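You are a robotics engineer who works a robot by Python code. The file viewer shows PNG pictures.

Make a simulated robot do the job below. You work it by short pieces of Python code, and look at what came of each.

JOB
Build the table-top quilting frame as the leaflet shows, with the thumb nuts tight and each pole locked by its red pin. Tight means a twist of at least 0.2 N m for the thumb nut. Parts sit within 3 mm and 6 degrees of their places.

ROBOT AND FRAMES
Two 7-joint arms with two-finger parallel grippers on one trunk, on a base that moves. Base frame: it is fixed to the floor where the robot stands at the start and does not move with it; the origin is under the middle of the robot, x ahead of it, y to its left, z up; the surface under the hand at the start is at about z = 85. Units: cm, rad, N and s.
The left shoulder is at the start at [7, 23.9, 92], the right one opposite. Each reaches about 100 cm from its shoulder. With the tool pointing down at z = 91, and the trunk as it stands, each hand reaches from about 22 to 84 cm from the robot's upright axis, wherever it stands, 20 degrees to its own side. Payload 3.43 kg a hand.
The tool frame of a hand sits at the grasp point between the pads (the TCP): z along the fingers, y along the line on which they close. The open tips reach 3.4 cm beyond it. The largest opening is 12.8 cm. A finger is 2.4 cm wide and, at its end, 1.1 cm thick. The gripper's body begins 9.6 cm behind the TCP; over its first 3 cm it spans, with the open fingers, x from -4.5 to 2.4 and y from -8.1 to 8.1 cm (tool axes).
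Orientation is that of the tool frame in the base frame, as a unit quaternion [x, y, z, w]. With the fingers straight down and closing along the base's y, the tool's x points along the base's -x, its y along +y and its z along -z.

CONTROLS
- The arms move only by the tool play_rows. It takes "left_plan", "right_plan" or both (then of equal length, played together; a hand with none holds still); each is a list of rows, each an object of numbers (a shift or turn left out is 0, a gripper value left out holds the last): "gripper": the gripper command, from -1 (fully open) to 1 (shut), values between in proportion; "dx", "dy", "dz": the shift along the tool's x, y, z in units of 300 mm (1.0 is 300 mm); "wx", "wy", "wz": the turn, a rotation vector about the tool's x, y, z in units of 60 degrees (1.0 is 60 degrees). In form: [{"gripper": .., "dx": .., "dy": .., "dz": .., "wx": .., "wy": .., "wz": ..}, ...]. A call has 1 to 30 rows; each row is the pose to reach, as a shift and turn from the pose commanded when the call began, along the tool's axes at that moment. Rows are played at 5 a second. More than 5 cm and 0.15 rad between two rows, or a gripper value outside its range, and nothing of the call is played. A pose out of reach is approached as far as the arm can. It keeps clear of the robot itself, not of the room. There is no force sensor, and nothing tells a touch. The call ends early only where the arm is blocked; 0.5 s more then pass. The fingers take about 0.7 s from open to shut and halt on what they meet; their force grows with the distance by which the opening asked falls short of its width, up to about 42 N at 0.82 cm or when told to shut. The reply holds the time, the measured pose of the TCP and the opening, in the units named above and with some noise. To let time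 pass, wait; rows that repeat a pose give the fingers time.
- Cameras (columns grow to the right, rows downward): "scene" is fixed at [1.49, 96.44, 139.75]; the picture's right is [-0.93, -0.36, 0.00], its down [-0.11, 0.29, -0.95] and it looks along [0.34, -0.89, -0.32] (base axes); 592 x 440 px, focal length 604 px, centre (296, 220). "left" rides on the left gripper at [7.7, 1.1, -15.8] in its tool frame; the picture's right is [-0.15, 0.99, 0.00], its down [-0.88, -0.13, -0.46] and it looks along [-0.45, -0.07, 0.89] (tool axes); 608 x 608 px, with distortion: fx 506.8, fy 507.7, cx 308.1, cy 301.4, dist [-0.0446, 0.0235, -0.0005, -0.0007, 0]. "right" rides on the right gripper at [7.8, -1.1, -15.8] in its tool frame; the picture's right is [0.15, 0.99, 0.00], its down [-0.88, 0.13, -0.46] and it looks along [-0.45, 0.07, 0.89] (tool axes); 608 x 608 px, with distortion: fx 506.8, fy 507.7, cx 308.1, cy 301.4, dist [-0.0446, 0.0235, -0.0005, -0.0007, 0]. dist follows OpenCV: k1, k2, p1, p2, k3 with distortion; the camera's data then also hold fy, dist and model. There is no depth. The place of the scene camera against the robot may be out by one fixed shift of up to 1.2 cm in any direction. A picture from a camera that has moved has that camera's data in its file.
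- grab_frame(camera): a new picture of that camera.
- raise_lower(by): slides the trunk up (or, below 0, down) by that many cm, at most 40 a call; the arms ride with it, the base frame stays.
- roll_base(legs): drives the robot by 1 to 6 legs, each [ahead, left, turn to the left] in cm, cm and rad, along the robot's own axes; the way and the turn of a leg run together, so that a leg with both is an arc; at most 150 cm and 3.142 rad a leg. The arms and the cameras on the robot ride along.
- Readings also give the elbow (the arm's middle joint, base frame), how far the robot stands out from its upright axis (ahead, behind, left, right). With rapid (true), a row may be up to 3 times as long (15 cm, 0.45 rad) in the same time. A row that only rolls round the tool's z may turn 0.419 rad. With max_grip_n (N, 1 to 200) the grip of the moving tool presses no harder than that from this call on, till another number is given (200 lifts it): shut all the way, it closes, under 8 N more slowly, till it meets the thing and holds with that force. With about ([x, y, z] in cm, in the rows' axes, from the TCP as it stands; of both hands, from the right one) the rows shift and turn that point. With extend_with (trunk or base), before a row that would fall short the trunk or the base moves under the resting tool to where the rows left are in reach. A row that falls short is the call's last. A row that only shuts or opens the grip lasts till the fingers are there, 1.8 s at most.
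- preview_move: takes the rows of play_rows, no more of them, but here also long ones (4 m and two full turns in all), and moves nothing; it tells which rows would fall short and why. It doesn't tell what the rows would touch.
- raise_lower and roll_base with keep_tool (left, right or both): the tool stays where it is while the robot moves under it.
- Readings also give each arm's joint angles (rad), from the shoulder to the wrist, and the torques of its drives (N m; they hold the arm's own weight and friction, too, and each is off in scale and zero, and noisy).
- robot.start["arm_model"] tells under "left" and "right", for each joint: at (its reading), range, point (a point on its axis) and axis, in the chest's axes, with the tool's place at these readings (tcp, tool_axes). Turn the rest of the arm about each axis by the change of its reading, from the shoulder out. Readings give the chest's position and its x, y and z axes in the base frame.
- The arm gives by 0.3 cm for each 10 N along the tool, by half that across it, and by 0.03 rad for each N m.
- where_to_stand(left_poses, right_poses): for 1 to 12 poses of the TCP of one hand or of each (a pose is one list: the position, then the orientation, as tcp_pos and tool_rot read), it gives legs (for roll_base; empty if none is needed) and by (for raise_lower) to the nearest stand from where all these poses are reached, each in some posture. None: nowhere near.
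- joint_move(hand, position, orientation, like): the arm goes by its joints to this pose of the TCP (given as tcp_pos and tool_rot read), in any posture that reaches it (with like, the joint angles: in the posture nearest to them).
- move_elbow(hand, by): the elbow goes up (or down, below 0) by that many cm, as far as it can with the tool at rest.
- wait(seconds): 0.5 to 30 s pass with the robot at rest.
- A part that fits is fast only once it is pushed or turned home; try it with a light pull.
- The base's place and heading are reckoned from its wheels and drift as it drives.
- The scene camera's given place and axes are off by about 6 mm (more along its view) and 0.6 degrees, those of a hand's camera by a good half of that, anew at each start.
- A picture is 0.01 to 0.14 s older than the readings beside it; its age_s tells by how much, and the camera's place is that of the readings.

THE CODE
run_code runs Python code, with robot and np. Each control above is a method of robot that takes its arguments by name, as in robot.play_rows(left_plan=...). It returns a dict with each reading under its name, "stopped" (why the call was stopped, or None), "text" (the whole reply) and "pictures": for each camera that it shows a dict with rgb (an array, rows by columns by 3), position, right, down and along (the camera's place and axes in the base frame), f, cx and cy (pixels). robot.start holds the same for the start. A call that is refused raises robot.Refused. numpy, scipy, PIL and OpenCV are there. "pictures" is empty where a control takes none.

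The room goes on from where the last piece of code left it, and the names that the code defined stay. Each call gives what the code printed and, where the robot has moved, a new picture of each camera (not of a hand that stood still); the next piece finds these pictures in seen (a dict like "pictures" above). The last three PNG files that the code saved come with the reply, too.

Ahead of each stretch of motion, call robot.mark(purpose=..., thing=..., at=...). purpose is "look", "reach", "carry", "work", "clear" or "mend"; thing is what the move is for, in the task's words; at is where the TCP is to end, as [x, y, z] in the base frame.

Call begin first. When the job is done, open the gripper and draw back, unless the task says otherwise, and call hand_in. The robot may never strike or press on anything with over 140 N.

Request:
begin()

```text
The code runs in /workdir/runs/start0.
time_s: 0.0
left_tcp_pos: [52.03, 4.69, 119.82]
left_tool_rot: [-0.001, 1.0, 0.0, 0.0]
left_width: 12.8
left_joint angles: [2.546, 0.133, -1.852, 0.965, -0.681, 2.009, -2.241]
left_joint torques: [22.8, 3.74, 4.56, -4.68, -0.05, 0.01, -0.1]
left_elbow: [31.77, 26.46, 127.21]
right_tcp_pos: [42.83, -42.42, 119.34]
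right_tool_rot: [0.0, 1.0, 0.0, -0.001]
right_width: 12.79
right_joint angles: [-0.113, 2.482, 0.576, 1.314, -0.688, 2.011, -2.848]
right_joint torques: [10.18, 10.23, 6.45, -6.74, 0.08, 0.03, 0.01]
right_elbow: [13.83, -48.62, 126.45]
trunk travel left (down, up): [-40.0, 54.0]
robot x, y, heading: [0.19, 0.01, -0.002]
stands out: [57.8, 29.9, 34.8, 57.4]
chest position: [0.2, -0.13, 91.94]
chest axes: [[1.0, 0.0, -0.0029], [0.0, 1.0, 0.0013], [0.0029, -0.0013, 1.0]]
at 0 s; pictures: scene, right, left
```

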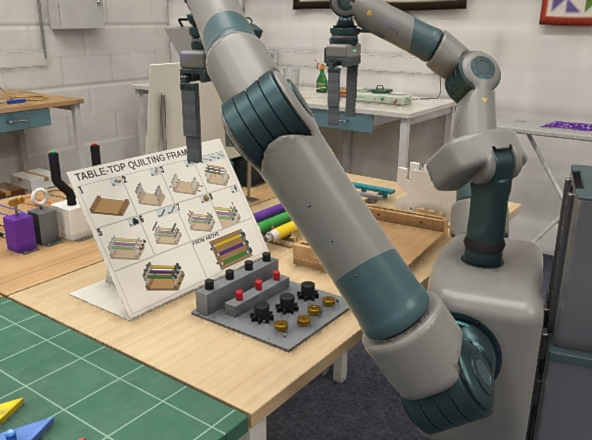

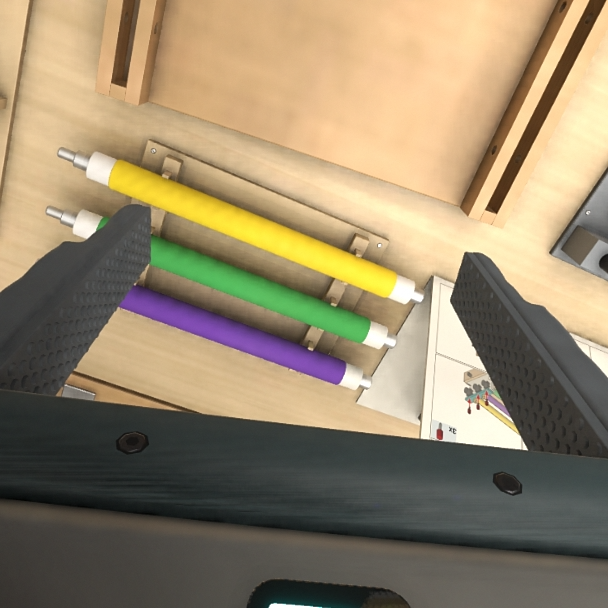

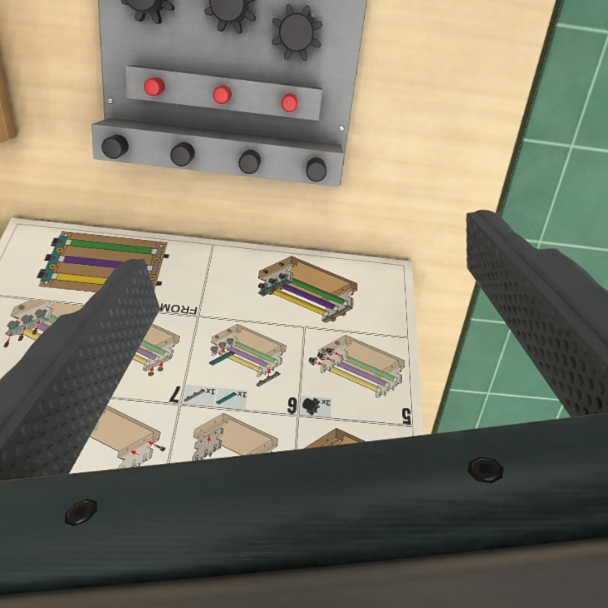

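```python
import numpy as np, cv2, os, json
from PIL import Image
print(os.getcwd())
print(robot.start.keys())
for k,v in robot.start.items():
    if k not in('pictures','text'): print(k, v)
for c,p in robot.start['pictures'].items():
    print(c,{k:v for k,v in p.items() if k!='rgb'})
    Image.fromarray(p['rgb']).save(f's0_{c}.png')
im=Image.fromarray(robot.start['pictures']['scene']['rgb'])
im.crop((60,130,300,330)).resize((1440,1200),Image.LANCZOS).save('a.png')
im=Image.fromarray(robot.start['pictures']['left']['rgb'])
im.crop((0,200,440,480)).rotate(180).resize((1760,1120),Image.LANCZOS).save('b.png')
```

```text
/workdir/runs/start0
dict_keys(['stopped', 'text', 'time_s', 'left_tcp_pos', 'left_tool_rot', 'left_width', 'left_joint angles', 'left_joint torques', 'left_elbow', 'right_tcp_pos', 'right_tool_rot', 'right_width', 'right_joint angles', 'right_joint torques', 'right_elbow', 'trunk travel left (down, up)', 'robot x, y, heading', 'stands out', 'chest position', 'chest axes', 'pictures', 'arm_model'])
stopped None
time_s 0.0
left_tcp_pos [52.03, 4.69, 119.82]
left_tool_rot [-0.001, 1.0, 0.0, 0.0]
left_width 12.8
left_joint angles [2.546, 0.133, -1.852, 0.965, -0.681, 2.009, -2.241]
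left_joint torques [22.8, 3.74, 4.56, -4.68, -0.05, 0.01, -0.1]
left_elbow [31.77, 26.46, 127.21]
right_tcp_pos [42.83, -42.42, 119.34]
right_tool_rot [0.0, 1.0, 0.0, -0.001]
right_width 12.79
right_joint angles [-0.113, 2.482, 0.576, 1.314, -0.688, 2.011, -2.848]
right_joint torques [10.18, 10.23, 6.45, -6.74, 0.08, 0.03, 0.01]
right_elbow [13.83, -48.62, 126.45]
trunk travel left (down, up) [-40.0, 54.0]
robot x, y, heading [0.19, 0.01, -0.002]
stands out [57.8, 29.9, 34.8, 57.4]
chest position [0.2, -0.13, 91.94]
chest axes [[1.0, 0.0, -0.0029], [0.0, 1.0, 0.0013], [0.0029, -0.0013, 1.0]]
arm_model {'left': {'at': [2.54713, 0.1323, -1.85127, 0.96604, -0.68103, 2.00852, -2.24135], 'range': [[-1.15192, 2.96706], [-0.40143, 2.56563], [-2.56563, 2.56563], [0.03491, 2.51327], [-2.86234, 2.86234], [-2.00713, 2.00713], [-3.00197, 3.00197]], 'point': [[6.73, 16.45, 0.03], [6.73, 24.07, 0.02], [13.83, 25.77, 10.6], [31.39, 26.65, 35.11], [38.36, 21.15, 42.02], [51.22, 4.95, 51.83], [51.25, 4.94, 46.33]], 'axis': [[0.0, -1.0, 0.0013], [-0.8301, 0.0007, 0.5576], [-0.5528, -0.133, -0.8227], [0.7773, 0.2737, -0.5665], [-0.5615, 0.708, -0.4284], [0.7826, 0.6225, 0.003], [-0.0055, 0.002, 1.0]], 'slides': [False, False, False, False, False, False, False], 'tcp': [51.34, 4.9, 28.23], 'tool_axes': [[-1.0, -0.0013, -0.0054], [-0.0013, 1.0, -0.002], [0.0055, -0.002, -1.0]]}, 'right': {'at': [-0.1138, 2.48133, 0.57631, 1.31493, -0.68714, 2.01097, -2.8489], 'range': [[-1.15192, 2.96706], [-0.40143, 2.56563], [-2.56563, 2.56563], [0.03491, 2.51327], [-2.86234, 2.86234], [-2.00713, 2.00713], [-3.00197, 3.00197]], 'point': [[6.73, -16.21, 0.08], [6.73, -23.82, 0.09], [7.85, -31.69, 10.19], [13.31, -48.65, 34.53], [22.18, -48.12, 41.44], [41.96, -42.13, 51.28], [41.98, -42.14, 45.79]], 'axis':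 [[0.0, -1.0, 0.0013], [-0.9939, 0.0001, 0.1106], [0.0874, -0.6123, 0.7858], [-0.4847, 0.663, 0.5705], [0.8641, 0.2617, 0.4299], [-0.2886, 0.9574, -0.0028], [0.0048, -0.0015, -1.0]], 'slides': [False, False, False, False, False, False, False], 'tcp': [42.07, -42.16, 27.69], 'tool_axes': [[-1.0, -0.0001, -0.0048], [-0.0001, 1.0, -0.0015], [0.0048, -0.0015, -1.0]]}}
scene {'position': array([  1.49,  96.44, 139.75]), 'right': array([-0.9345, -0.356 ,  0.    ]), 'down': array([-0.1122,  0.2945, -0.9491]), 'along': array([ 0.3378, -0.8869, -0.3151]), 'f': 604.4, 'cx': 296.0, 'cy': 220.0, 'age_s': 0.095}
right {'position': array([ 34.96, -43.68, 135.26]), 'right': array([-0.1476,  0.989 ,  0.0019]), 'down': array([0.8804, 0.1306, 0.4558]), 'along': array([ 0.4506,  0.069 , -0.89  ]), 'f': 506.8, 'cx': 308.1, 'cy': 301.4, 'fy': 507.7, 'dist': array([-0.0446,  0.0235, -0.0005, -0.0007,  0.    ]), 'model': 'radial', 'age_s': 0.047}
left {'position': array([ 44.39,   5.64, 135.76]), 'right': array([ 1.467e-01,  9.892e-01, -7.000e-04]), 'down': array([ 0.881 , -0.1304,  0.4548]), 'along': array([ 0.4498, -0.0673, -0.8906]), 'f': 506.8, 'cx': 308.1, 'cy': 301.4, 'fy': 507.7, 'dist': array([-0.0446,  0.0235, -0.0005, -0.0007,  0.    ]), 'model': 'radial', 'age_s': 0.03}
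at 0 s; pictures: s0_left.png, a.png, b.png
```

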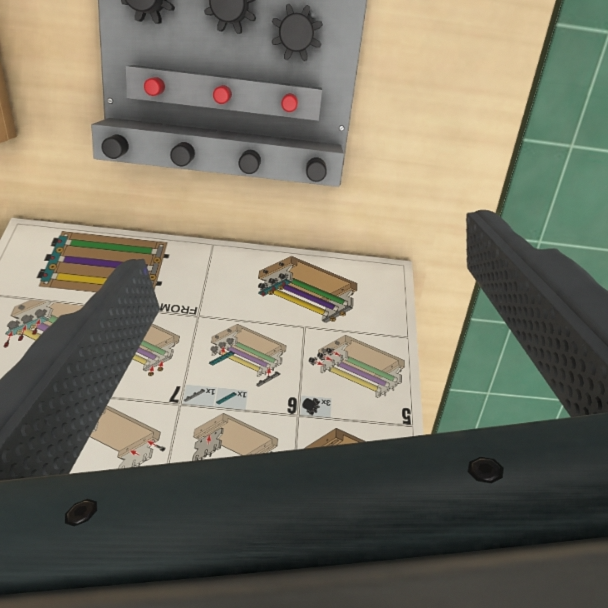

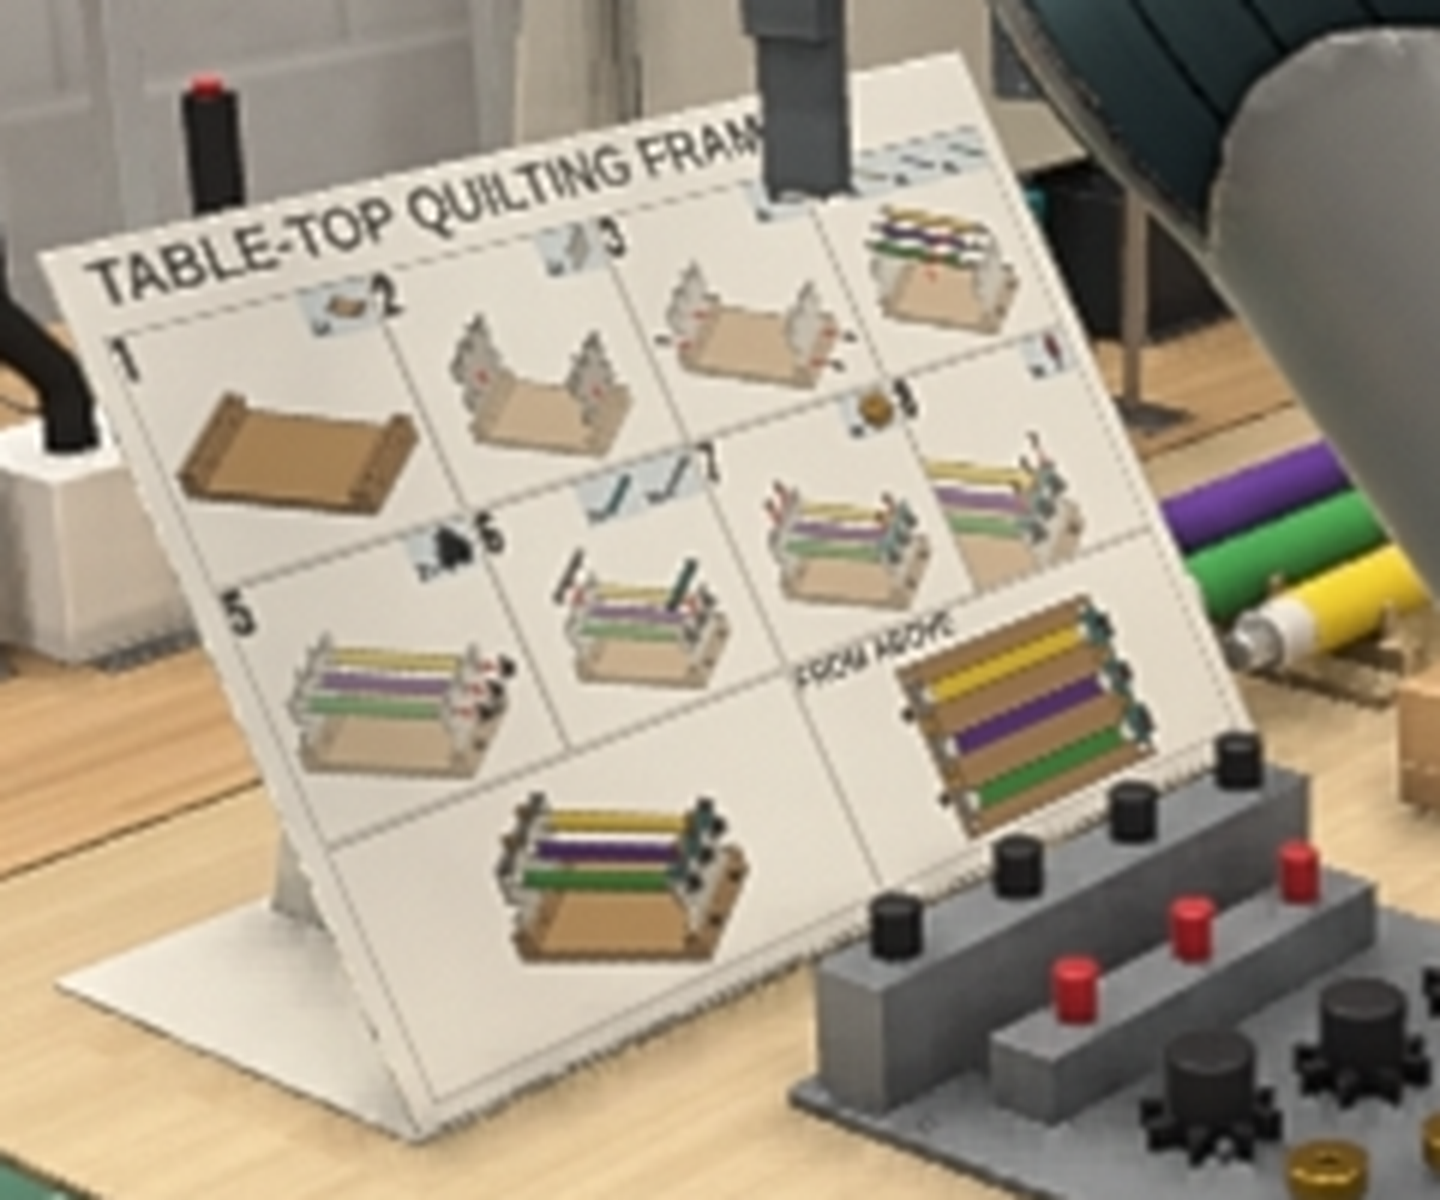

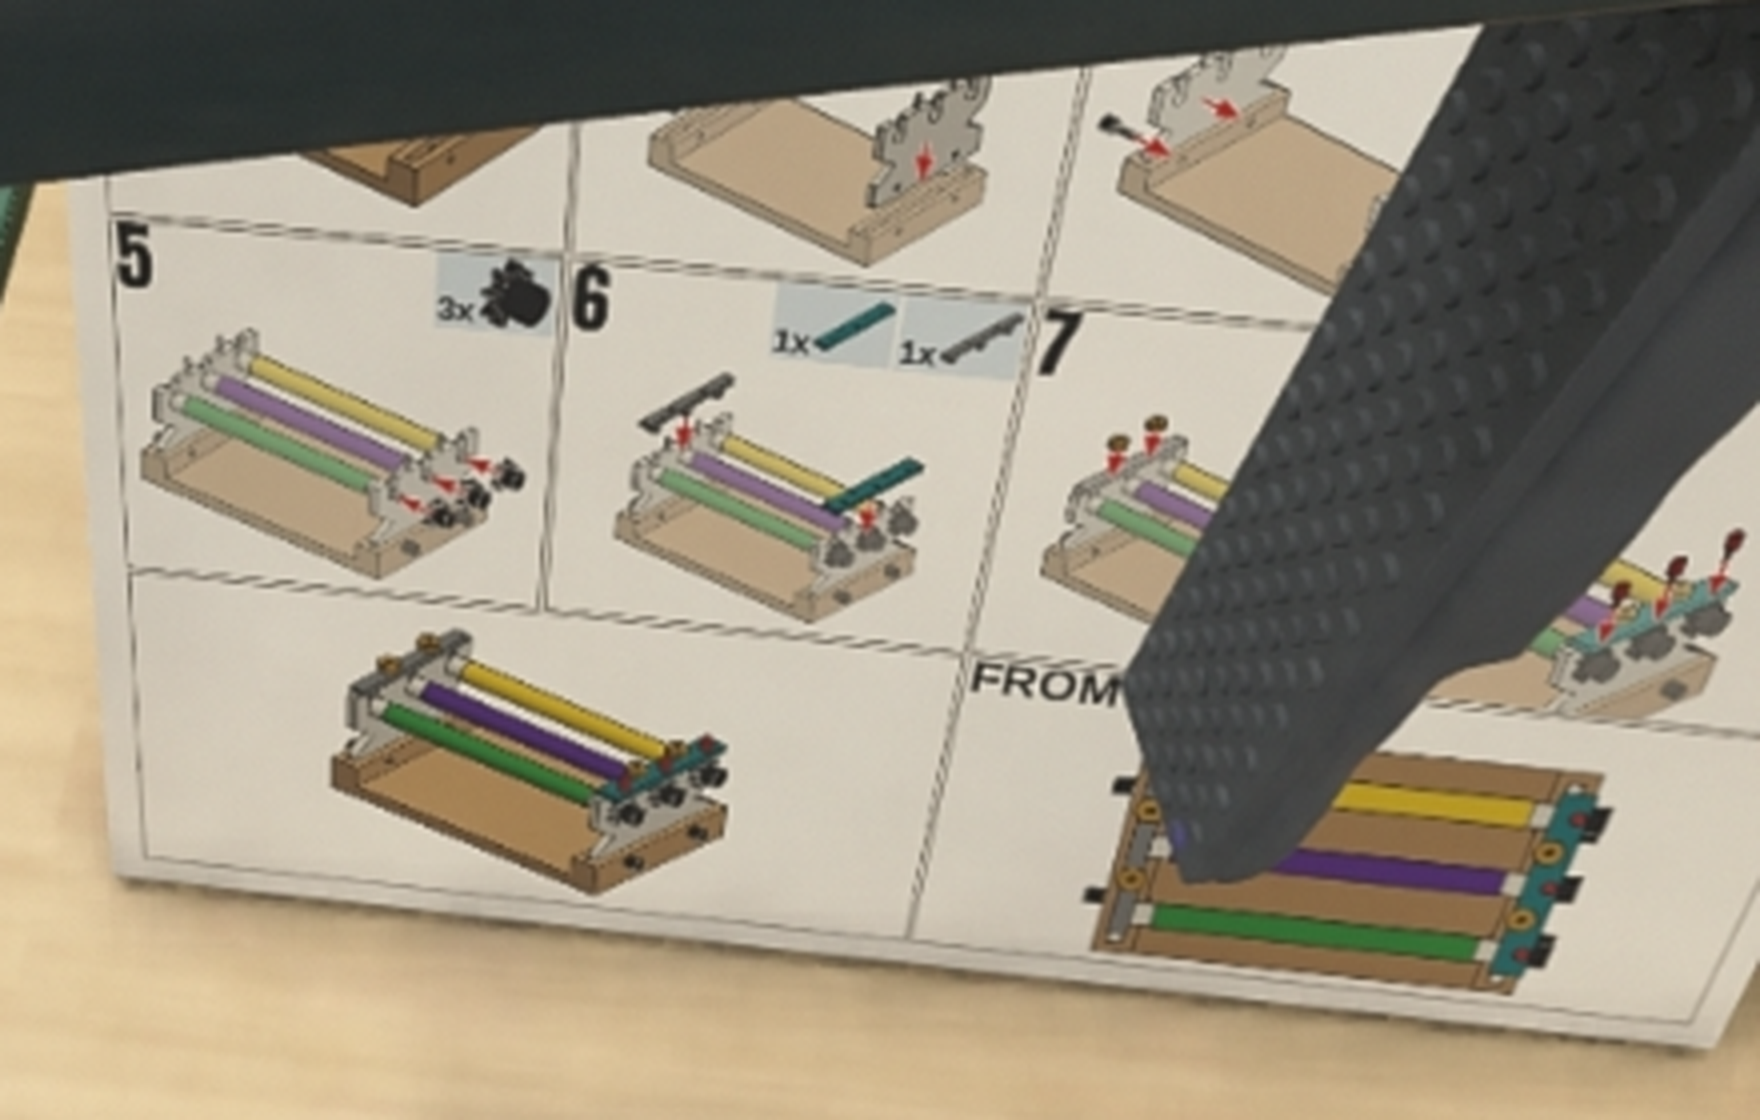

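```python
lib = r'''
import numpy as np, cv2, pickle, os
from PIL import Image, ImageDraw
from scipy.spatial.transform import Rotation as Rot, Slerp
np.set_printoptions(precision=3, suppress=True, linewidth=160)
def camR(p): return np.array([p['right'],p['down'],p['along']],float)
def Kof(p): return np.array([[p['f'],0,p['cx']],[0,p.get('fy',p['f']),p['cy']],[0,0,1.]])
def Dof(p): return np.array(p.get('dist',np.zeros(5)),float)
def proj(p,X):
    X=np.asarray(X,float); s=X.shape; X=X.reshape(-1,3)
    c=(X-p['position'])@camR(p).T
    x=c[:,0]/c[:,2]; y=c[:,1]/c[:,2]; k1,k2,p1,p2,k3=Dof(p); r2=x*x+y*y
    g=1+k1*r2+k2*r2*r2+k3*r2**3
    xd=x*g+2*p1*x*y+p2*(r2+2*x*x); yd=y*g+p1*(r2+2*y*y)+2*p2*x*y
    u=np.stack([p['f']*xd+p['cx'],p.get('fy',p['f'])*yd+p['cy']],-1)
    u[c[:,2]<=0]=-1e4
    return u.reshape(s[:-1]+(2,))
def ray(p,uv):
    uv=np.asarray(uv,float).reshape(-1,1,2)
    n=cv2.undistortPoints(uv,Kof(p),Dof(p)).reshape(-1,2)
    d=np.c_[n,np.ones(len(n))]@camR(p)
    d/=np.linalg.norm(d,axis=1)[:,None]
    return d[0] if len(d)==1 else d
def onz(p,uv,z):
    d=np.atleast_2d(ray(p,uv)); t=(z-p['position'][2])/d[:,2]
    X=p['position']+d*t[:,None]
    return X[0] if len(X)==1 else X
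def onplane(p,uv,P,n):
    d=np.atleast_2d(ray(p,uv)); n=np.asarray(n,float); t=((np.asarray(P)-p['position'])@n)/(d@n)
    X=p['position']+d*t[:,None]
    return X[0] if len(X)==1 else X
def tri(*obs):
    A=np.zeros((3,3)); b=np.zeros(3)
    for p,uv in obs:
        d=ray(p,uv); M=np.eye(3)-np.outer(d,d); A+=M; b+=M@p['position']
    X=np.linalg.solve(A,b)
    res=[float(np.linalg.norm(proj(p,X)-np.array(uv))) for p,uv in obs]
    return X,np.round(res,1)
def plane_view(p,O,U,V,w,h,s):
    # O: top-left corner, U: right, V: down, w,h in cm, s px per cm
    a,b=np.meshgrid((np.arange(int(w*s))+0)/s,(np.arange(int(h*s))+0)/s)
    X=np.asarray(O,float)+a[...,None]*np.asarray(U,float)+b[...,None]*np.asarray(V,float)
    uv=proj(p,X).astype(np.float32)
    return cv2.remap(p['rgb'],uv[...,0],uv[...,1],cv2.INTER_CUBIC)
def ortho(p,x0,x1,y0,y1,z,s=10,grid=5,name=None):
    im=plane_view(p,[x1,y1,z],[0,-1,0],[-1,0,0],y1-y0,x1-x0,s)
    I=Image.fromarray(im); d=ImageDraw.Draw(I,'RGBA')
    if grid:
        for x in np.arange(np.ceil(x0/grid)*grid,x1,grid):
            d.line([(0,(x1-x)*s),(I.size[0],(x1-x)*s)],fill=(0,0,255,60)); d.text((2,(x1-x)*s),f'{x:g}',fill=(255,0,0))
        for y in np.arange(np.ceil(y0/grid)*grid,y1,grid):
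            d.line([((y1-y)*s,0),((y1-y)*s,I.size[1])],fill=(0,0,255,60)); d.text(((y1-y)*s+2,2),f'{y:g}',fill=(255,0,0))
    if name: I.save(name)
    return I
def crop(p,u0,v0,u1,v1,s=None,name=None,pts=None,lines=None,tick=10,gamma=1.0):
    if s is None: s=max(1,int(1200/max(u1-u0,v1-v0)))
    rgb=p['rgb'] if isinstance(p,dict) else p
    if gamma!=1: rgb=(255*(rgb/255.)**gamma).astype(np.uint8)
    I=Image.fromarray(rgb).crop((u0,v0,u1,v1)).resize(((u1-u0)*s,(v1-v0)*s),Image.BICUBIC)
    d=ImageDraw.Draw(I,'RGBA')
    f=lambda u,v:((u-u0+.5)*s,(v-v0+.5)*s)
    if tick:
        for u in range(-(-u0//tick)*tick,u1,tick):
            x,_=f(u,0); d.line([(x,0),(x,8)],fill=(255,0,0,255)); d.text((x+2,8),str(u),fill=(255,0,0))
        for v in range(-(-v0//tick)*tick,v1,tick):
            _,y=f(0,v); d.line([(0,y),(8,y)],fill=(255,0,0,255)); d.text((10,y-4),str(v),fill=(255,0,0))
        for u in range(-(-u0//tick)*tick,u1,tick):
            for v in range(-(-v0//tick)*tick,v1,tick):
                x,y=f(u,v); d.ellipse([x-1,y-1,x+1,y+1],fill=(0,120,255,200))
    if pts is not None:
        for u,v in np.asarray(pts).reshape(-1,2):
            x,y=f(u,v); d.line([(x-6,y),(x+6,y)],fill=(255,0,255,255)); d.line([(x,y-6),(x,y+6)],fill=(255,0,255,255))
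    if lines is not None:
        for L in lines:
            d.line([f(u,v) for u,v in L],fill=(255,0,255,200),width=1)
    if name: I.save(name)
    return I
'''
open('lib.py','w').write(lib)
exec(lib)
P0=robot.start['pictures']
ortho(P0['right'],25,95,-75,0,85,s=14,name='a.png')
ortho(P0['left'],35,85,-20,35,85,s=14,name='b.png')
crop(P0['scene'],280,130,540,330,s=6,name='c.png',tick=20)
```

```text
at 0 s; pictures: a.png, b.png, c.png
```

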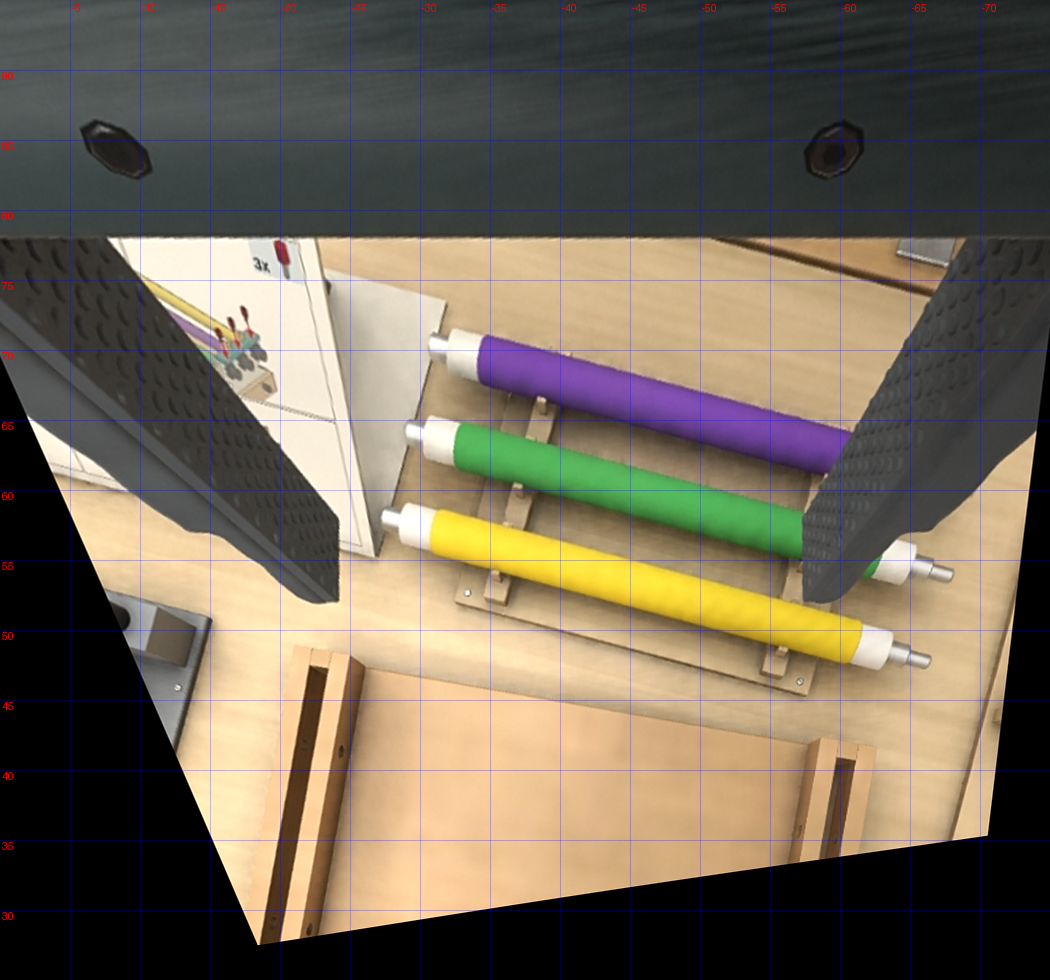

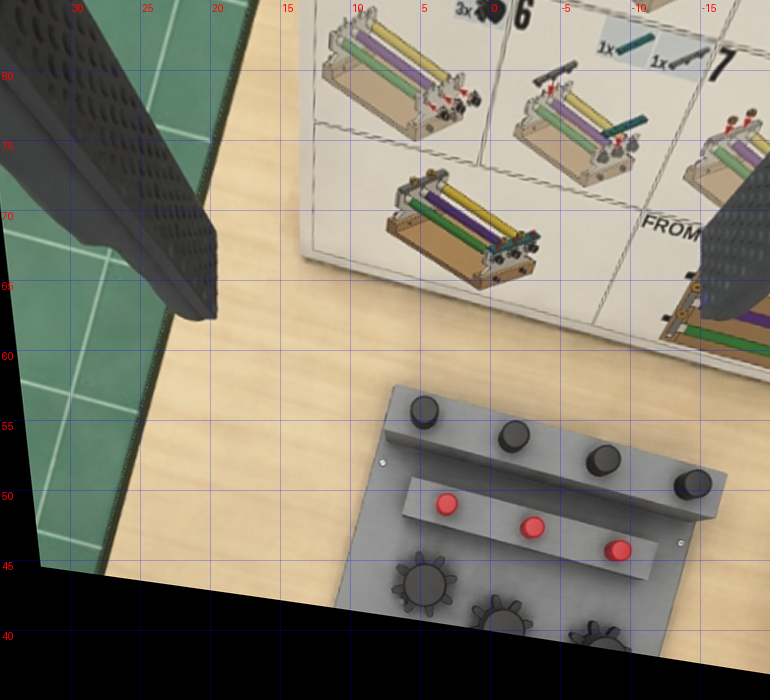

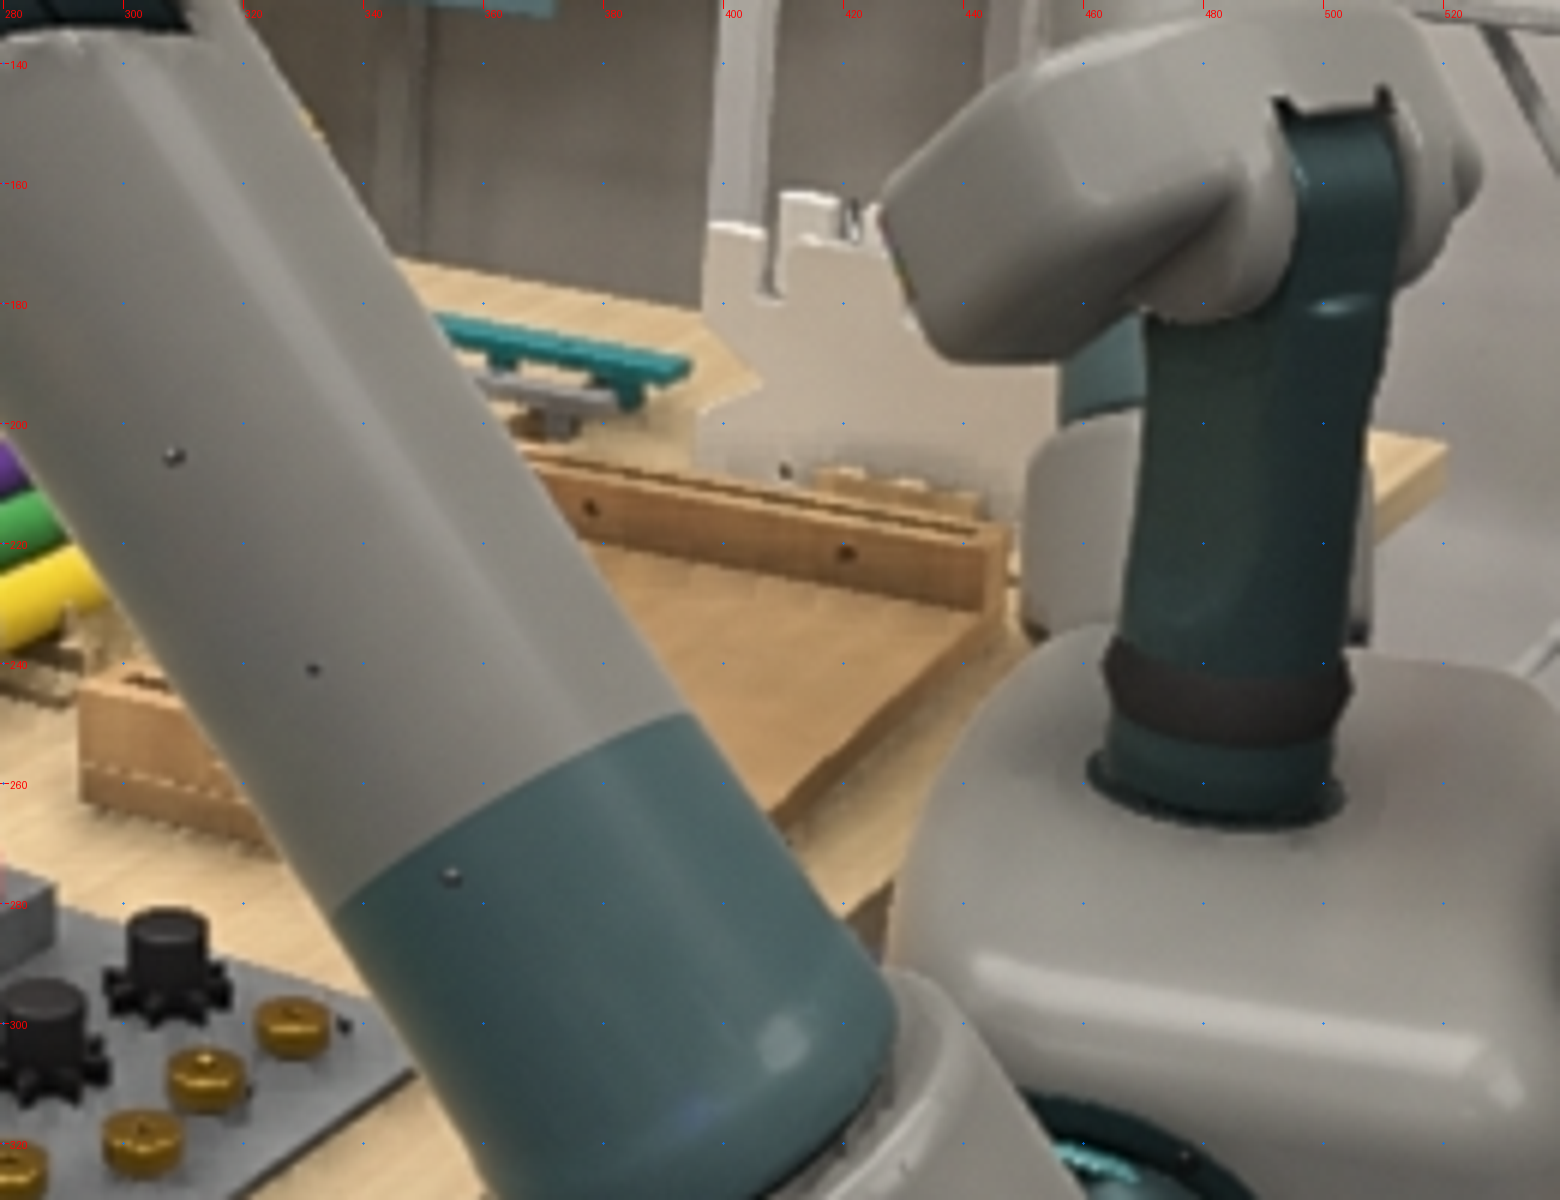

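```python
import time
S=P0['scene']
for uv in [(250,418),(300,380),(349,343),(426,277),(520,204),(507,202),(396,181),(346,173)]:
    print(uv,onz(S,uv,85))
print('base corners',onz(S,(293,262),85),onz(S,(446,236),85),onz(S,(408,268),85))
print('plate',onz(S,(396,215),85), onz(S,(396,222),85),'cap',onz(S,(394,191),88),onz(S,(383,197),88))
print('tray',onz(S,(289,352),85),onz(S,(351,308),85),onz(S,(192,313),85))
print('leaflet',onz(S,(129,320),85),onz(S,(70,294),85))
print([m for m in dir(robot) if not m.startswith('_')])
import inspect
for m in ['play_rows','preview_move','joint_move','roll_base','grab_frame','where_to_stand','mark','wait']:
    try: print(m,inspect.signature(getattr(robot,m)),getattr(robot,m).__doc__)
    except Exception as e: print(m,e)
r=robot.grab_frame(camera='scene'); print(r['text']); print(r.keys())
crop(S,0,0,592,440,s=3,name='a.png',tick=40)
```

```text
(250, 418) [34.039 29.682 85.   ]
(300, 380) [30.676 18.011 85.   ]
(349, 343) [26.592  3.994 85.   ]
(426, 277) [ 18.569 -30.175  85.   ]
(520, 204) [  0.438 -97.398  85.   ]
(507, 202) [  4.334 -98.245  85.   ]
(396, 181) [  42.559 -111.641   85.   ]
(346, 173) [  62.575 -116.677   85.   ]
base corners [ 49.572 -27.796  85.   ] [ 18.05  -59.246  85.   ] [ 23.324 -33.886  85.   ]
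plate [ 34.298 -72.531  85.   ] [ 32.941 -66.108  85.   ] cap [ 38.285 -87.621  88.   ] [ 39.99 -79.66  88.  ]
tray [35.46  10.659 85.   ] [30.046 -9.417 85.   ] [58.638  3.794 85.   ]
leaflet [68.452 10.649 85.   ] [86.984  5.331 85.   ]
['Refused', 'start']
play_rows (**given) None
preview_move (**given) None
joint_move (**given) None
roll_base (**given) None
grab_frame (**given) None
where_to_stand (**given) None
mark (**given) None
wait (**given) None
taken
dict_keys(['stopped', 'text', 'taken', 'pictures'])
at 0 s; pictures: a.png
```

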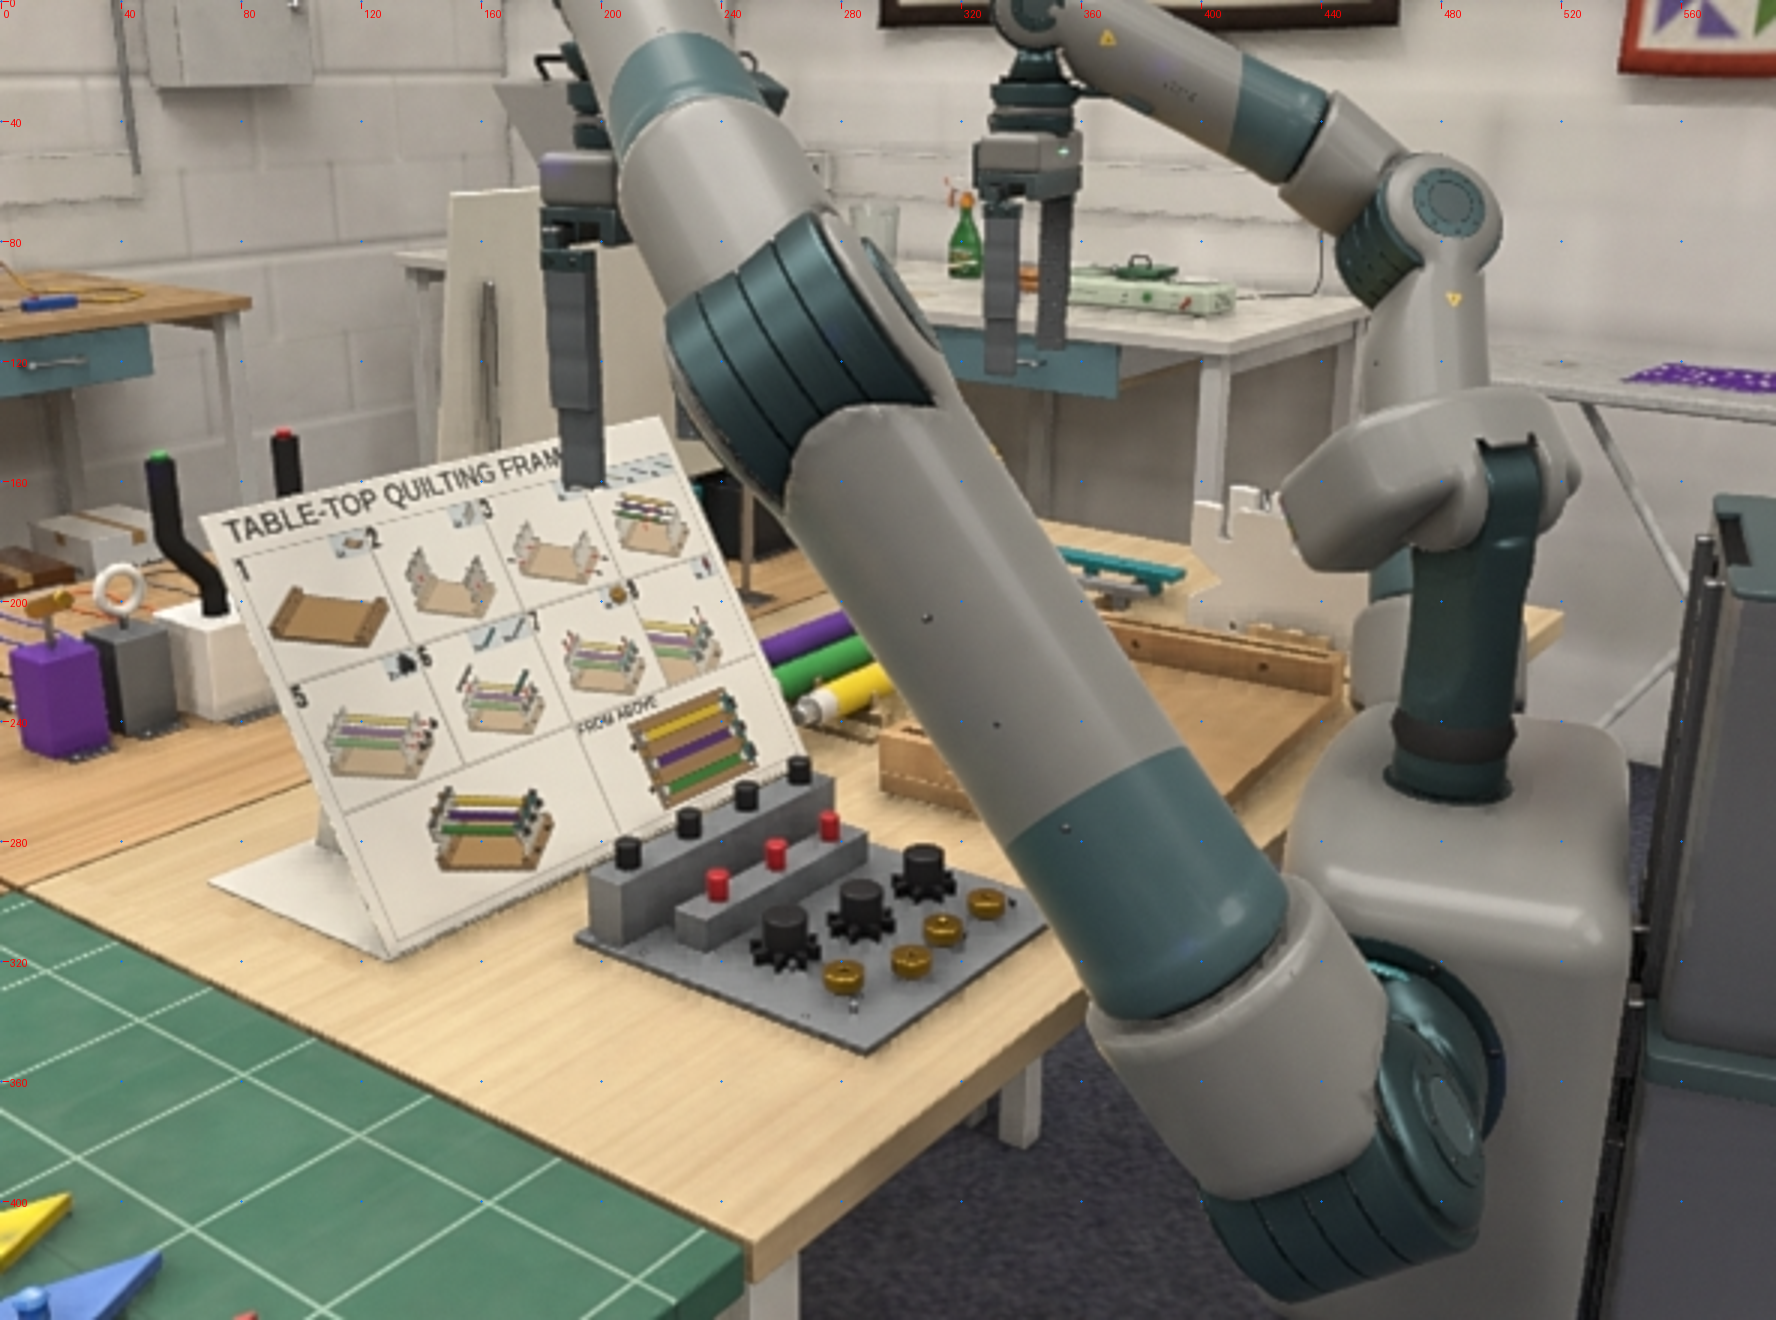

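```python
lib2 = r'''
from scipy.optimize import least_squares
AM=robot.start['arm_model']
def unit(v): v=np.asarray(v,float); return v/np.linalg.norm(v)
def rv(w):
    th=np.linalg.norm(w)
    if th<1e-12: return np.eye(3)
    k=np.asarray(w)/th; K=np.array([[0,-k[2],k[1]],[k[2],0,-k[0]],[-k[1],k[0],0]])
    return np.eye(3)+np.sin(th)*K+(1-np.cos(th))*K@K
def logR(R): return Rot.from_matrix(R).as_rotvec()
def Rz(deg): return rv(np.array([0,0,np.radians(deg)]))
def Rax(ax,deg): return rv(unit(ax)*np.radians(deg))
def fk(h,q,allp=False):
    m=AM[h]; R=np.eye(3); t=np.zeros(3); pts=[]; axs=[]
    for i in range(7):
        p=np.array(m['point'][i]); a=unit(m['axis'][i]); pts.append(R@p+t); axs.append(R@a)
        Ri=rv(a*(q[i]-m['at'][i])); t=R@(p-Ri@p)+t; R=R@Ri
    T=R@np.array(m['tcp'])+t; RT=R@Rot.from_matrix(np.array(m['tool_axes']).T).as_matrix()
    return (T,RT,np.array(pts),np.array(axs)) if allp else (T,RT)
def ik(h,p,R,q0,it=80,null=0.0):
    rg=np.array(AM[h]['range']); q=np.array(q0,float); mid=rg.mean(1); sp=rg[:,1]-rg[:,0]
    for k in range(it):
        T,RT,pts,axs=fk(h,q,True)
        e=np.r_[(p-T)/30,logR(R@RT.T)]
        J=np.r_[np.cross(axs,T-pts).T/30,axs.T]
        Jp=J.T@np.linalg.inv(J@J.T+1e-3*np.eye(6))
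        dq=Jp@e
        if null and k<it-15:
            z=(q-mid)/(sp/2); dq+=(np.eye(7)-Jp@J)@(-null*z**3)
        n=np.abs(dq).max(); dq*=min(1,0.3/max(n,1e-9))
        q=np.clip(q+dq,rg[:,0],rg[:,1])
        if not null and np.linalg.norm(e)<1e-4: break
    T,RT=fk(h,q); err=np.linalg.norm(p-T)+30*np.linalg.norm(logR(R@RT.T))
    return q,err,np.minimum(q-rg[:,0],rg[:,1]-q).min()
def RZX(z,x):
    z=unit(z); x=np.asarray(x,float); x=unit(x-z*(x@z)); return np.c_[x,np.cross(z,x),z]
def ikbest(h,p,R,n=8,seed=0):
    rs=np.random.RandomState(seed); rg=np.array(AM[h]['range']); out=[]
    for k in range(n):
        q0=rg[:,0]+(rg[:,1]-rg[:,0])*(0.15+0.7*rs.rand(7))
        q,e,m=ik(h,p,R,q0,it=60,null=0.3)
        if e<0.1: out.append((m,q))
    out.sort(key=lambda a:-a[0]); return out
'''
open('lib2.py','w').write(lib2); exec(lib2)
# poses in the table frame (u ahead, v left)
D=[0,0,-1]; s=np.sqrt(.5)
poses={
 'R plate pick':('right',[42,-64,101],RZX(D,[-1,0,0])),
 'R plate left':('right',[44,-14,101],RZX(D,[-1,0,0])),
 'R plate right':('right',[44,-48,101],RZX(D,[-1,0,0])),
 'R cap pick':('right',[68,-72,90],RZX(D,[-1,0,0])),
 'R pole pick':('right',[75,-28,91],RZX(D,[0,1,0])),
 'R pin pick':('right',[54,3,93],RZX([0,s,-s],[0,1,1])),
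 'R pin pick b':('right',[54,3,93],RZX([0,s,-s],[0,-1,-1])),
 'R pin pick c':('right',[54,3,93],RZX([s,0,-s],[-1,0,-1])),
 'R pin ins':('right',[38,-55,90],RZX([0,s,-s],[0,1,1])),
 'R pin ins b':('right',[38,-55,90],RZX([0,s,-s],[0,-1,-1])),
 'R wheel pick':('right',[42,15,90],RZX([0,s,-s],[0,-1,-1])),
 'R wheel ins':('right',[37,-55,101],RZX([0,s,-s],[0,1,1])),
 'R nut pick':('right',[35,5,89],RZX(D,[-1,0,0])),
 'L pin pick':('left',[54,16,93],RZX([0,-s,-s],[0,1,-1])),
 'L pin pick c':('left',[54,16,93],RZX([s,0,-s],[-1,0,-1])),
 'L pin ins':('left',[38,-7,90],RZX([0,-s,-s],[0,-1,1])),
 'L pin ins b':('left',[38,-7,90],RZX([0,-s,-s],[0,1,-1])),
 'L nut pick':('left',[35,15,89],RZX(D,[-1,0,0])),
 'L nut right':('left',[40,-48,108],RZX(D,[-1,0,0])),
 'L nut left':('left',[40,-14,108],RZX(D,[-1,0,0])),
}
t0=time.time()
for (ru,rvv,cz) in [(-2,-22,112),(-2,-22,127),(-2,-22,140)]:
    print('stand',ru,rvv,cz)
    for k,(h,p,R) in poses.items():
        o=ikbest(h,np.array(p)-[ru,rvv,cz],R,n=5)
        if o:
            T,RT,pts,_=fk(h,o[0][1],True); print('  %-14s m=%.2f'%(k,o[0][0]),o[0][1].round(2),'elbow',(pts[3]+[0,0,cz]).round(0))
        else: print('  ',k,'none')
print(time.time()-t0)
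```

```text
stand -2 -22 112
  R plate pick   m=0.17 [ 1.73  1.31 -1.38  2.14  1.8  -1.84  0.86] elbow [ 21. -64. 115.]
  R plate left   m=0.52 [ 1.94  0.12 -1.64  1.84 -1.22  1.45 -1.46] elbow [ 47. -26. 128.]
  R plate right  m=0.31 [ 1.85  0.95 -1.53  2.2  -1.28  1.69 -1.87] elbow [ 33. -57. 120.]
  R cap pick     m=0.33 [ 1.49  0.87 -1.37  1.12  1.47 -1.67  0.23] elbow [ 37. -55. 110.]
  R pole pick    m=0.47 [ 1.65  0.12 -1.7   0.85 -1.42  1.53 -0.85] elbow [ 50. -26. 115.]
  R pin pick     m=0.50 [ 1.45  0.1  -1.48  1.58 -1.59  0.87 -0.13] elbow [ 49. -25. 108.]
  R pin pick b   m=0.47 [ 1.3   0.07 -1.28  1.58  1.41 -1.06 -0.15] elbow [ 48. -24. 102.]
   R pin pick c none
  R pin ins      m=0.35 [ 0.27  1.5  -0.39  2.16 -0.98  1.1  -1.15] elbow [ 11. -66. 109.]
  R pin ins b    m=0.35 [ 0.4   1.52 -0.53  2.16 -0.97  1.09  1.98] elbow [ 11. -67. 110.]
  R wheel pick   m=0.22 [ 1.27 -0.18 -1.41  1.61  1.14 -1.02  0.2 ] elbow [ 47. -13. 100.]
  R wheel ins    m=0.33 [ 0.43  1.55 -0.24  2.19 -0.84  1.27 -0.99] elbow [ 10. -67. 112.]
  R nut pick     m=0.04 [ 1.66 -0.36 -1.63  1.57  1.66 -1.48  1.92] elbow [ 45.  -6. 116.]
  L pin pick     m=0.66 [ 1.33  1.24 -1.32  1.61 -0.9   1.34  1.86] elbow [ 23.  64. 109.]
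  L pin pick c   m=0.13 [ 0.87  1.29 -0.84  2.38  0.81 -1.32  1.05] elbow [ 19.  65. 104.]
  L pin ins      m=0.10 [ 1.33  1.18 -1.48  2.41  1.74 -0.83  2.67] elbow [ 26.  62. 108.]
  L pin ins b    m=0.10 [ 1.19  1.17 -1.31  2.41 -1.42  0.89  2.69] elbow [ 25.  62. 105.]
  L nut pick     m=0.05 [ 1.43  1.36 -1.4   2.46  1.58 -1.62  1.09] elbow [ 19.  65. 111.]
  L nut right    m=0.09 [ 2.08 -0.31 -1.58  1.34 -1.06  1.53 -1.5 ] elbow [ 41.   8. 131.]
  L nut left     m=0.38 [ 2.04  0.5  -1.53  2.13  2.06 -1.57  1.64] elbow [ 42.  42. 130.]
stand -2 -22 127
  R plate pick   m=0.32 [ 1.28  1.35 -1.32  2.19 -1.64  1.58 -2.3 ] elbow [ 19. -65. 124.]
  R plate left   m=0.51 [ 1.61  0.11 -1.68  1.89  1.58 -1.45  1.78] elbow [ 50. -25. 129.]
  R plate right  m=0.25 [ 1.52  0.97 -1.59  2.26 -1.63  1.54 -1.85] elbow [ 33. -57. 126.]
  R cap pick     m=0.50 [ 1.19  0.82 -1.21  1.04  1.31 -1.51  0.18] elbow [ 36. -53. 117.]
  R pole pick    m=0.49 [ 1.38  0.09 -1.54  0.76  1.44 -1.44  2.25] elbow [ 49. -24. 119.]
  R pin pick     m=0.48 [ 1.18  0.08 -1.5   1.47 -1.77  0.8  -0.27] elbow [ 47. -24. 111.]
  R pin pick b   m=0.20 [ 1.75 -0.14 -2.36  1.47  0.2   0.13  1.6 ] elbow [ 49. -16. 132.]
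   R pin pick c none
  R pin ins      m=0.49 [ 0.19  1.34 -0.6   2.02 -1.17  0.98 -1.32] elbow [ 12. -65. 116.]
  R pin ins b    m=0.49 [ 0.28  1.37 -0.72  2.02 -1.14  0.94  1.8 ] elbow [ 12. -65. 118.]
  R wheel pick   m=0.23 [ 1.03 -0.17 -1.52  1.48  0.99 -0.86  0.05] elbow [ 43. -13. 106.]
  R wheel ins    m=0.35 [ 0.13  1.51 -0.37  2.17 -1.02  1.02 -1.22] elbow [ 10. -66. 124.]
  R nut pick     m=0.05 [ 1.25 -0.35 -1.69  1.49  1.27 -1.54  1.87] elbow [ 44.  -6. 114.]
  L pin pick     m=0.84 [ 1.05  1.17 -1.32  1.51 -0.94  1.17  1.64] elbow [ 24.  62. 118.]
  L pin pick c   m=0.25 [ 0.59  1.23 -0.98  2.26  0.41 -1.08  1.17] elbow [ 18.  64. 114.]
  L pin ins      m=0.26 [ 0.33  0.93 -0.67  2.25  1.43 -1.13  2.45] elbow [ 18.  57. 102.]
  L pin ins b    m=0.26 [ 0.4   0.97 -0.77  2.25 -1.7   1.06  2.46] elbow [ 19.  58. 104.]
  L nut pick     m=0.15 [ 0.93  1.31 -1.34  2.37  1.17 -1.42  1.07] elbow [ 19.  65. 119.]
  L nut right    m=0.08 [ 1.72 -0.32 -1.59  1.47  1.72 -1.52  1.78] elbow [ 46.   8. 133.]
  L nut left     m=0.24 [ 1.79  0.49 -1.67  2.27  1.72 -1.45  1.76] elbow [ 45.  41. 135.]
stand -2 -22 140
  R plate pick   m=0.41 [ 1.    1.29 -1.37  2.11 -1.88  1.36 -2.31] elbow [ 20. -64. 133.]
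  R plate left   m=0.52 [ 1.3   0.12 -1.7   1.81  1.28 -1.48  1.73] elbow [ 48. -26. 128.]
  R plate right  m=0.34 [ 1.21  0.94 -1.6   2.17 -1.92  1.43 -1.89] elbow [ 33. -57. 130.]
  R cap pick     m=0.44 [1.25 0.03 1.78 0.77 1.66 1.2  2.29] elbow [ 47. -28. 126.]
  R pole pick    m=0.14 [ 1.22 -0.16 -1.61  0.17 -1.65  1.24 -1.22] elbow [ 46. -14. 126.]
  R pin pick     m=0.43 [ 0.97  0.03 -1.49  1.24 -1.79  0.71 -0.53] elbow [ 42. -22. 116.]
  R pin pick b   m=0.40 [ 0.82 -0.   -1.23  1.24 -1.96  0.9   2.53] elbow [ 39. -21. 112.]
   R pin pick c none
  R pin ins      m=0.74 [ 0.16  1.15 -0.73  1.78 -1.26  0.93 -1.52] elbow [ 12. -62. 121.]
  R pin ins b    m=0.74 [ 0.21  1.17 -0.8   1.78 -1.23  0.9   1.61] elbow [ 13. -62. 122.]
  R wheel pick   m=0.15 [ 0.56 -0.25 -1.15  1.22 -2.38  0.95  2.64] elbow [ 30. -10. 106.]
  R wheel ins    m=0.50 [ 0.13  1.33 -0.6   2.01 -1.19  0.95 -1.36] elbow [ 11. -65. 129.]
  R nut pick     m=0.07 [ 0.88 -0.33 -1.63  1.29  0.9  -1.56  1.65] elbow [ 37.  -7. 115.]
  L pin pick     m=0.93 [ 0.89  1.04 -1.35  1.28 -0.91  1.08  1.41] elbow [ 26.  59. 125.]
  L pin pick c   m=0.49 [ 0.37  1.09 -0.99  2.03  0.15 -0.9   1.22] elbow [ 17.  61. 120.]
  L pin ins      m=0.52 [ 0.59  0.98 -1.32  1.99  1.46 -0.65  2.25] elbow [ 22.  58. 119.]
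  L pin ins b    m=0.52 [ 0.79  0.99 -1.58  1.99 -1.64  0.52  2.27] elbow [ 25.  58. 122.]
  L nut pick     m=0.36 [ 0.52  1.17 -1.19  2.15  0.92 -1.29  1.  ] elbow [ 18.  62. 124.]
  L nut right    m=0.08 [ 1.42 -0.32 -1.66  1.45  1.43 -1.52  1.78] elbow [ 46.   8. 134.]
  L nut left     m=0.26 [ 1.53  0.48 -1.8   2.25  1.39 -1.4   1.79] elbow [ 46.  41. 138.]
9.176586627960205
at 0 s; pictures: none, as the robot has not moved
```

```python
lib3 = r'''
LOG=globals().get('LOG',[])      # every hand picture with the readings beside it
ST=globals().get('ST',{})
def qR(q): return Rot.from_quat(q).as_matrix()
def upd(r):
    for k,v in r.items():
        if k not in('pictures','text'): ST[k]=v
    return r
def meas(h): return np.array(ST[h+'_tcp_pos'],float),qR(ST[h+'_tool_rot'])
def snap(cam,tag=''):
    p=robot.grab_frame(camera=cam)['pictures'][cam]
    p=dict(p); p['cam']=cam; p['tag']=tag; p['st']=dict(ST); p['id']=len(LOG); LOG.append(p)
    pickle.dump(p,open('pic%03d.pkl'%p['id'],'wb'))
    return p
'''
open('lib3.py','w').write(lib3); exec(lib3)
upd(robot.start)
robot.mark(purpose='reach',thing='side plate',at=[21.5,-70,119.3])
r=upd(robot.raise_lower(by=33,keep_tool='both')); print(r['text'])
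th=np.radians(-14.8)
U=np.array([np.cos(th),np.sin(th),0]); V=np.array([-np.sin(th),np.cos(th),0])
goal=(-4*U-20*V)[:2]-np.array(ST['robot x, y, heading'][:2])
A=np.array([[np.sin(th),-(1-np.cos(th))],[1-np.cos(th),np.sin(th)]])/th
leg=np.linalg.solve(A,goal); print(leg)
if not r['stopped']:
    r=upd(robot.roll_base(legs=[[float(leg[0]),float(leg[1]),float(th)]],keep_tool='left')); print(r['text'])
```

```text
time_s: 5.3
left_tcp_pos: [52.11, 4.66, 119.8]
left_tool_rot: [-0.001, 1.0, 0.001, 0.0]
left_width: 12.8
left_joint angles: [2.304, 0.332, -2.018, 1.84, -0.927, 1.278, -1.89]
left_joint torques: [25.6, 0.9, 7.74, -4.46, -0.04, -0.06, -0.12]
left_elbow: [38.6, 35.19, 151.42]
right_tcp_pos: [42.84, -42.41, 119.29]
right_tool_rot: [0.0, 1.0, 0.0, -0.001]
right_width: 12.79
right_joint angles: [-0.173, 2.105, 0.344, 2.119, -1.047, 1.414, -2.496]
right_joint torques: [11.3, 13.04, 8.84, -5.18, 0.11, 0.06, 0.04]
right_elbow: [13.75, -60.23, 146.51]
trunk travel left (down, up): [-73.0, 21.0]
robot x, y, heading: [0.19, 0.01, -0.002]
stands out: [57.0, 29.9, 42.3, 69.3]
chest position: [0.34, -0.14, 124.6]
chest axes: [[1.0, 0.0, -0.0031], [0.0, 1.0, 0.0014], [0.0031, -0.0014, 1.0]]
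[ -6.748 -19.407]
time_s: 10.2
left_tcp_pos: [52.39, 4.11, 119.74]
left_tool_rot: [0.004, 1.0, -0.001, -0.001]
left_width: 12.8
left_joint angles: [2.428, 0.974, -2.239, 1.859, -1.124, 1.529, -2.169]
left_joint torques: [20.6, -10.33, 9.08, -3.23, 0.04, 0.04, -0.12]
left_elbow: [30.56, 30.54, 143.67]
right_tcp_pos: [21.4, -70.68, 119.34]
right_tool_rot: [0.13, 0.991, 0.001, -0.001]
right_width: 12.79
right_joint angles: [-0.176, 2.103, 0.34, 2.121, -1.054, 1.408, -2.494]
right_joint torques: [10.2, 13.56, 8.72, -5.4, 0.09, 0.03, 0.05]
right_elbow: [-10.98, -81.08, 146.79]
trunk travel left (down, up): [-73.1, 20.9]
robot x, y, heading: [-8.78, -18.42, -0.26]
stands out: [58.9, 29.9, 66.6, 69.1]
chest position: [-8.71, -18.78, 124.99]
chest axes: [[0.9662, -0.2579, -0.0029], [0.2579, 0.9662, -0.0001], [0.0028, -0.0006, 1.0]]
at 10 s; pictures: scene, right, left
```

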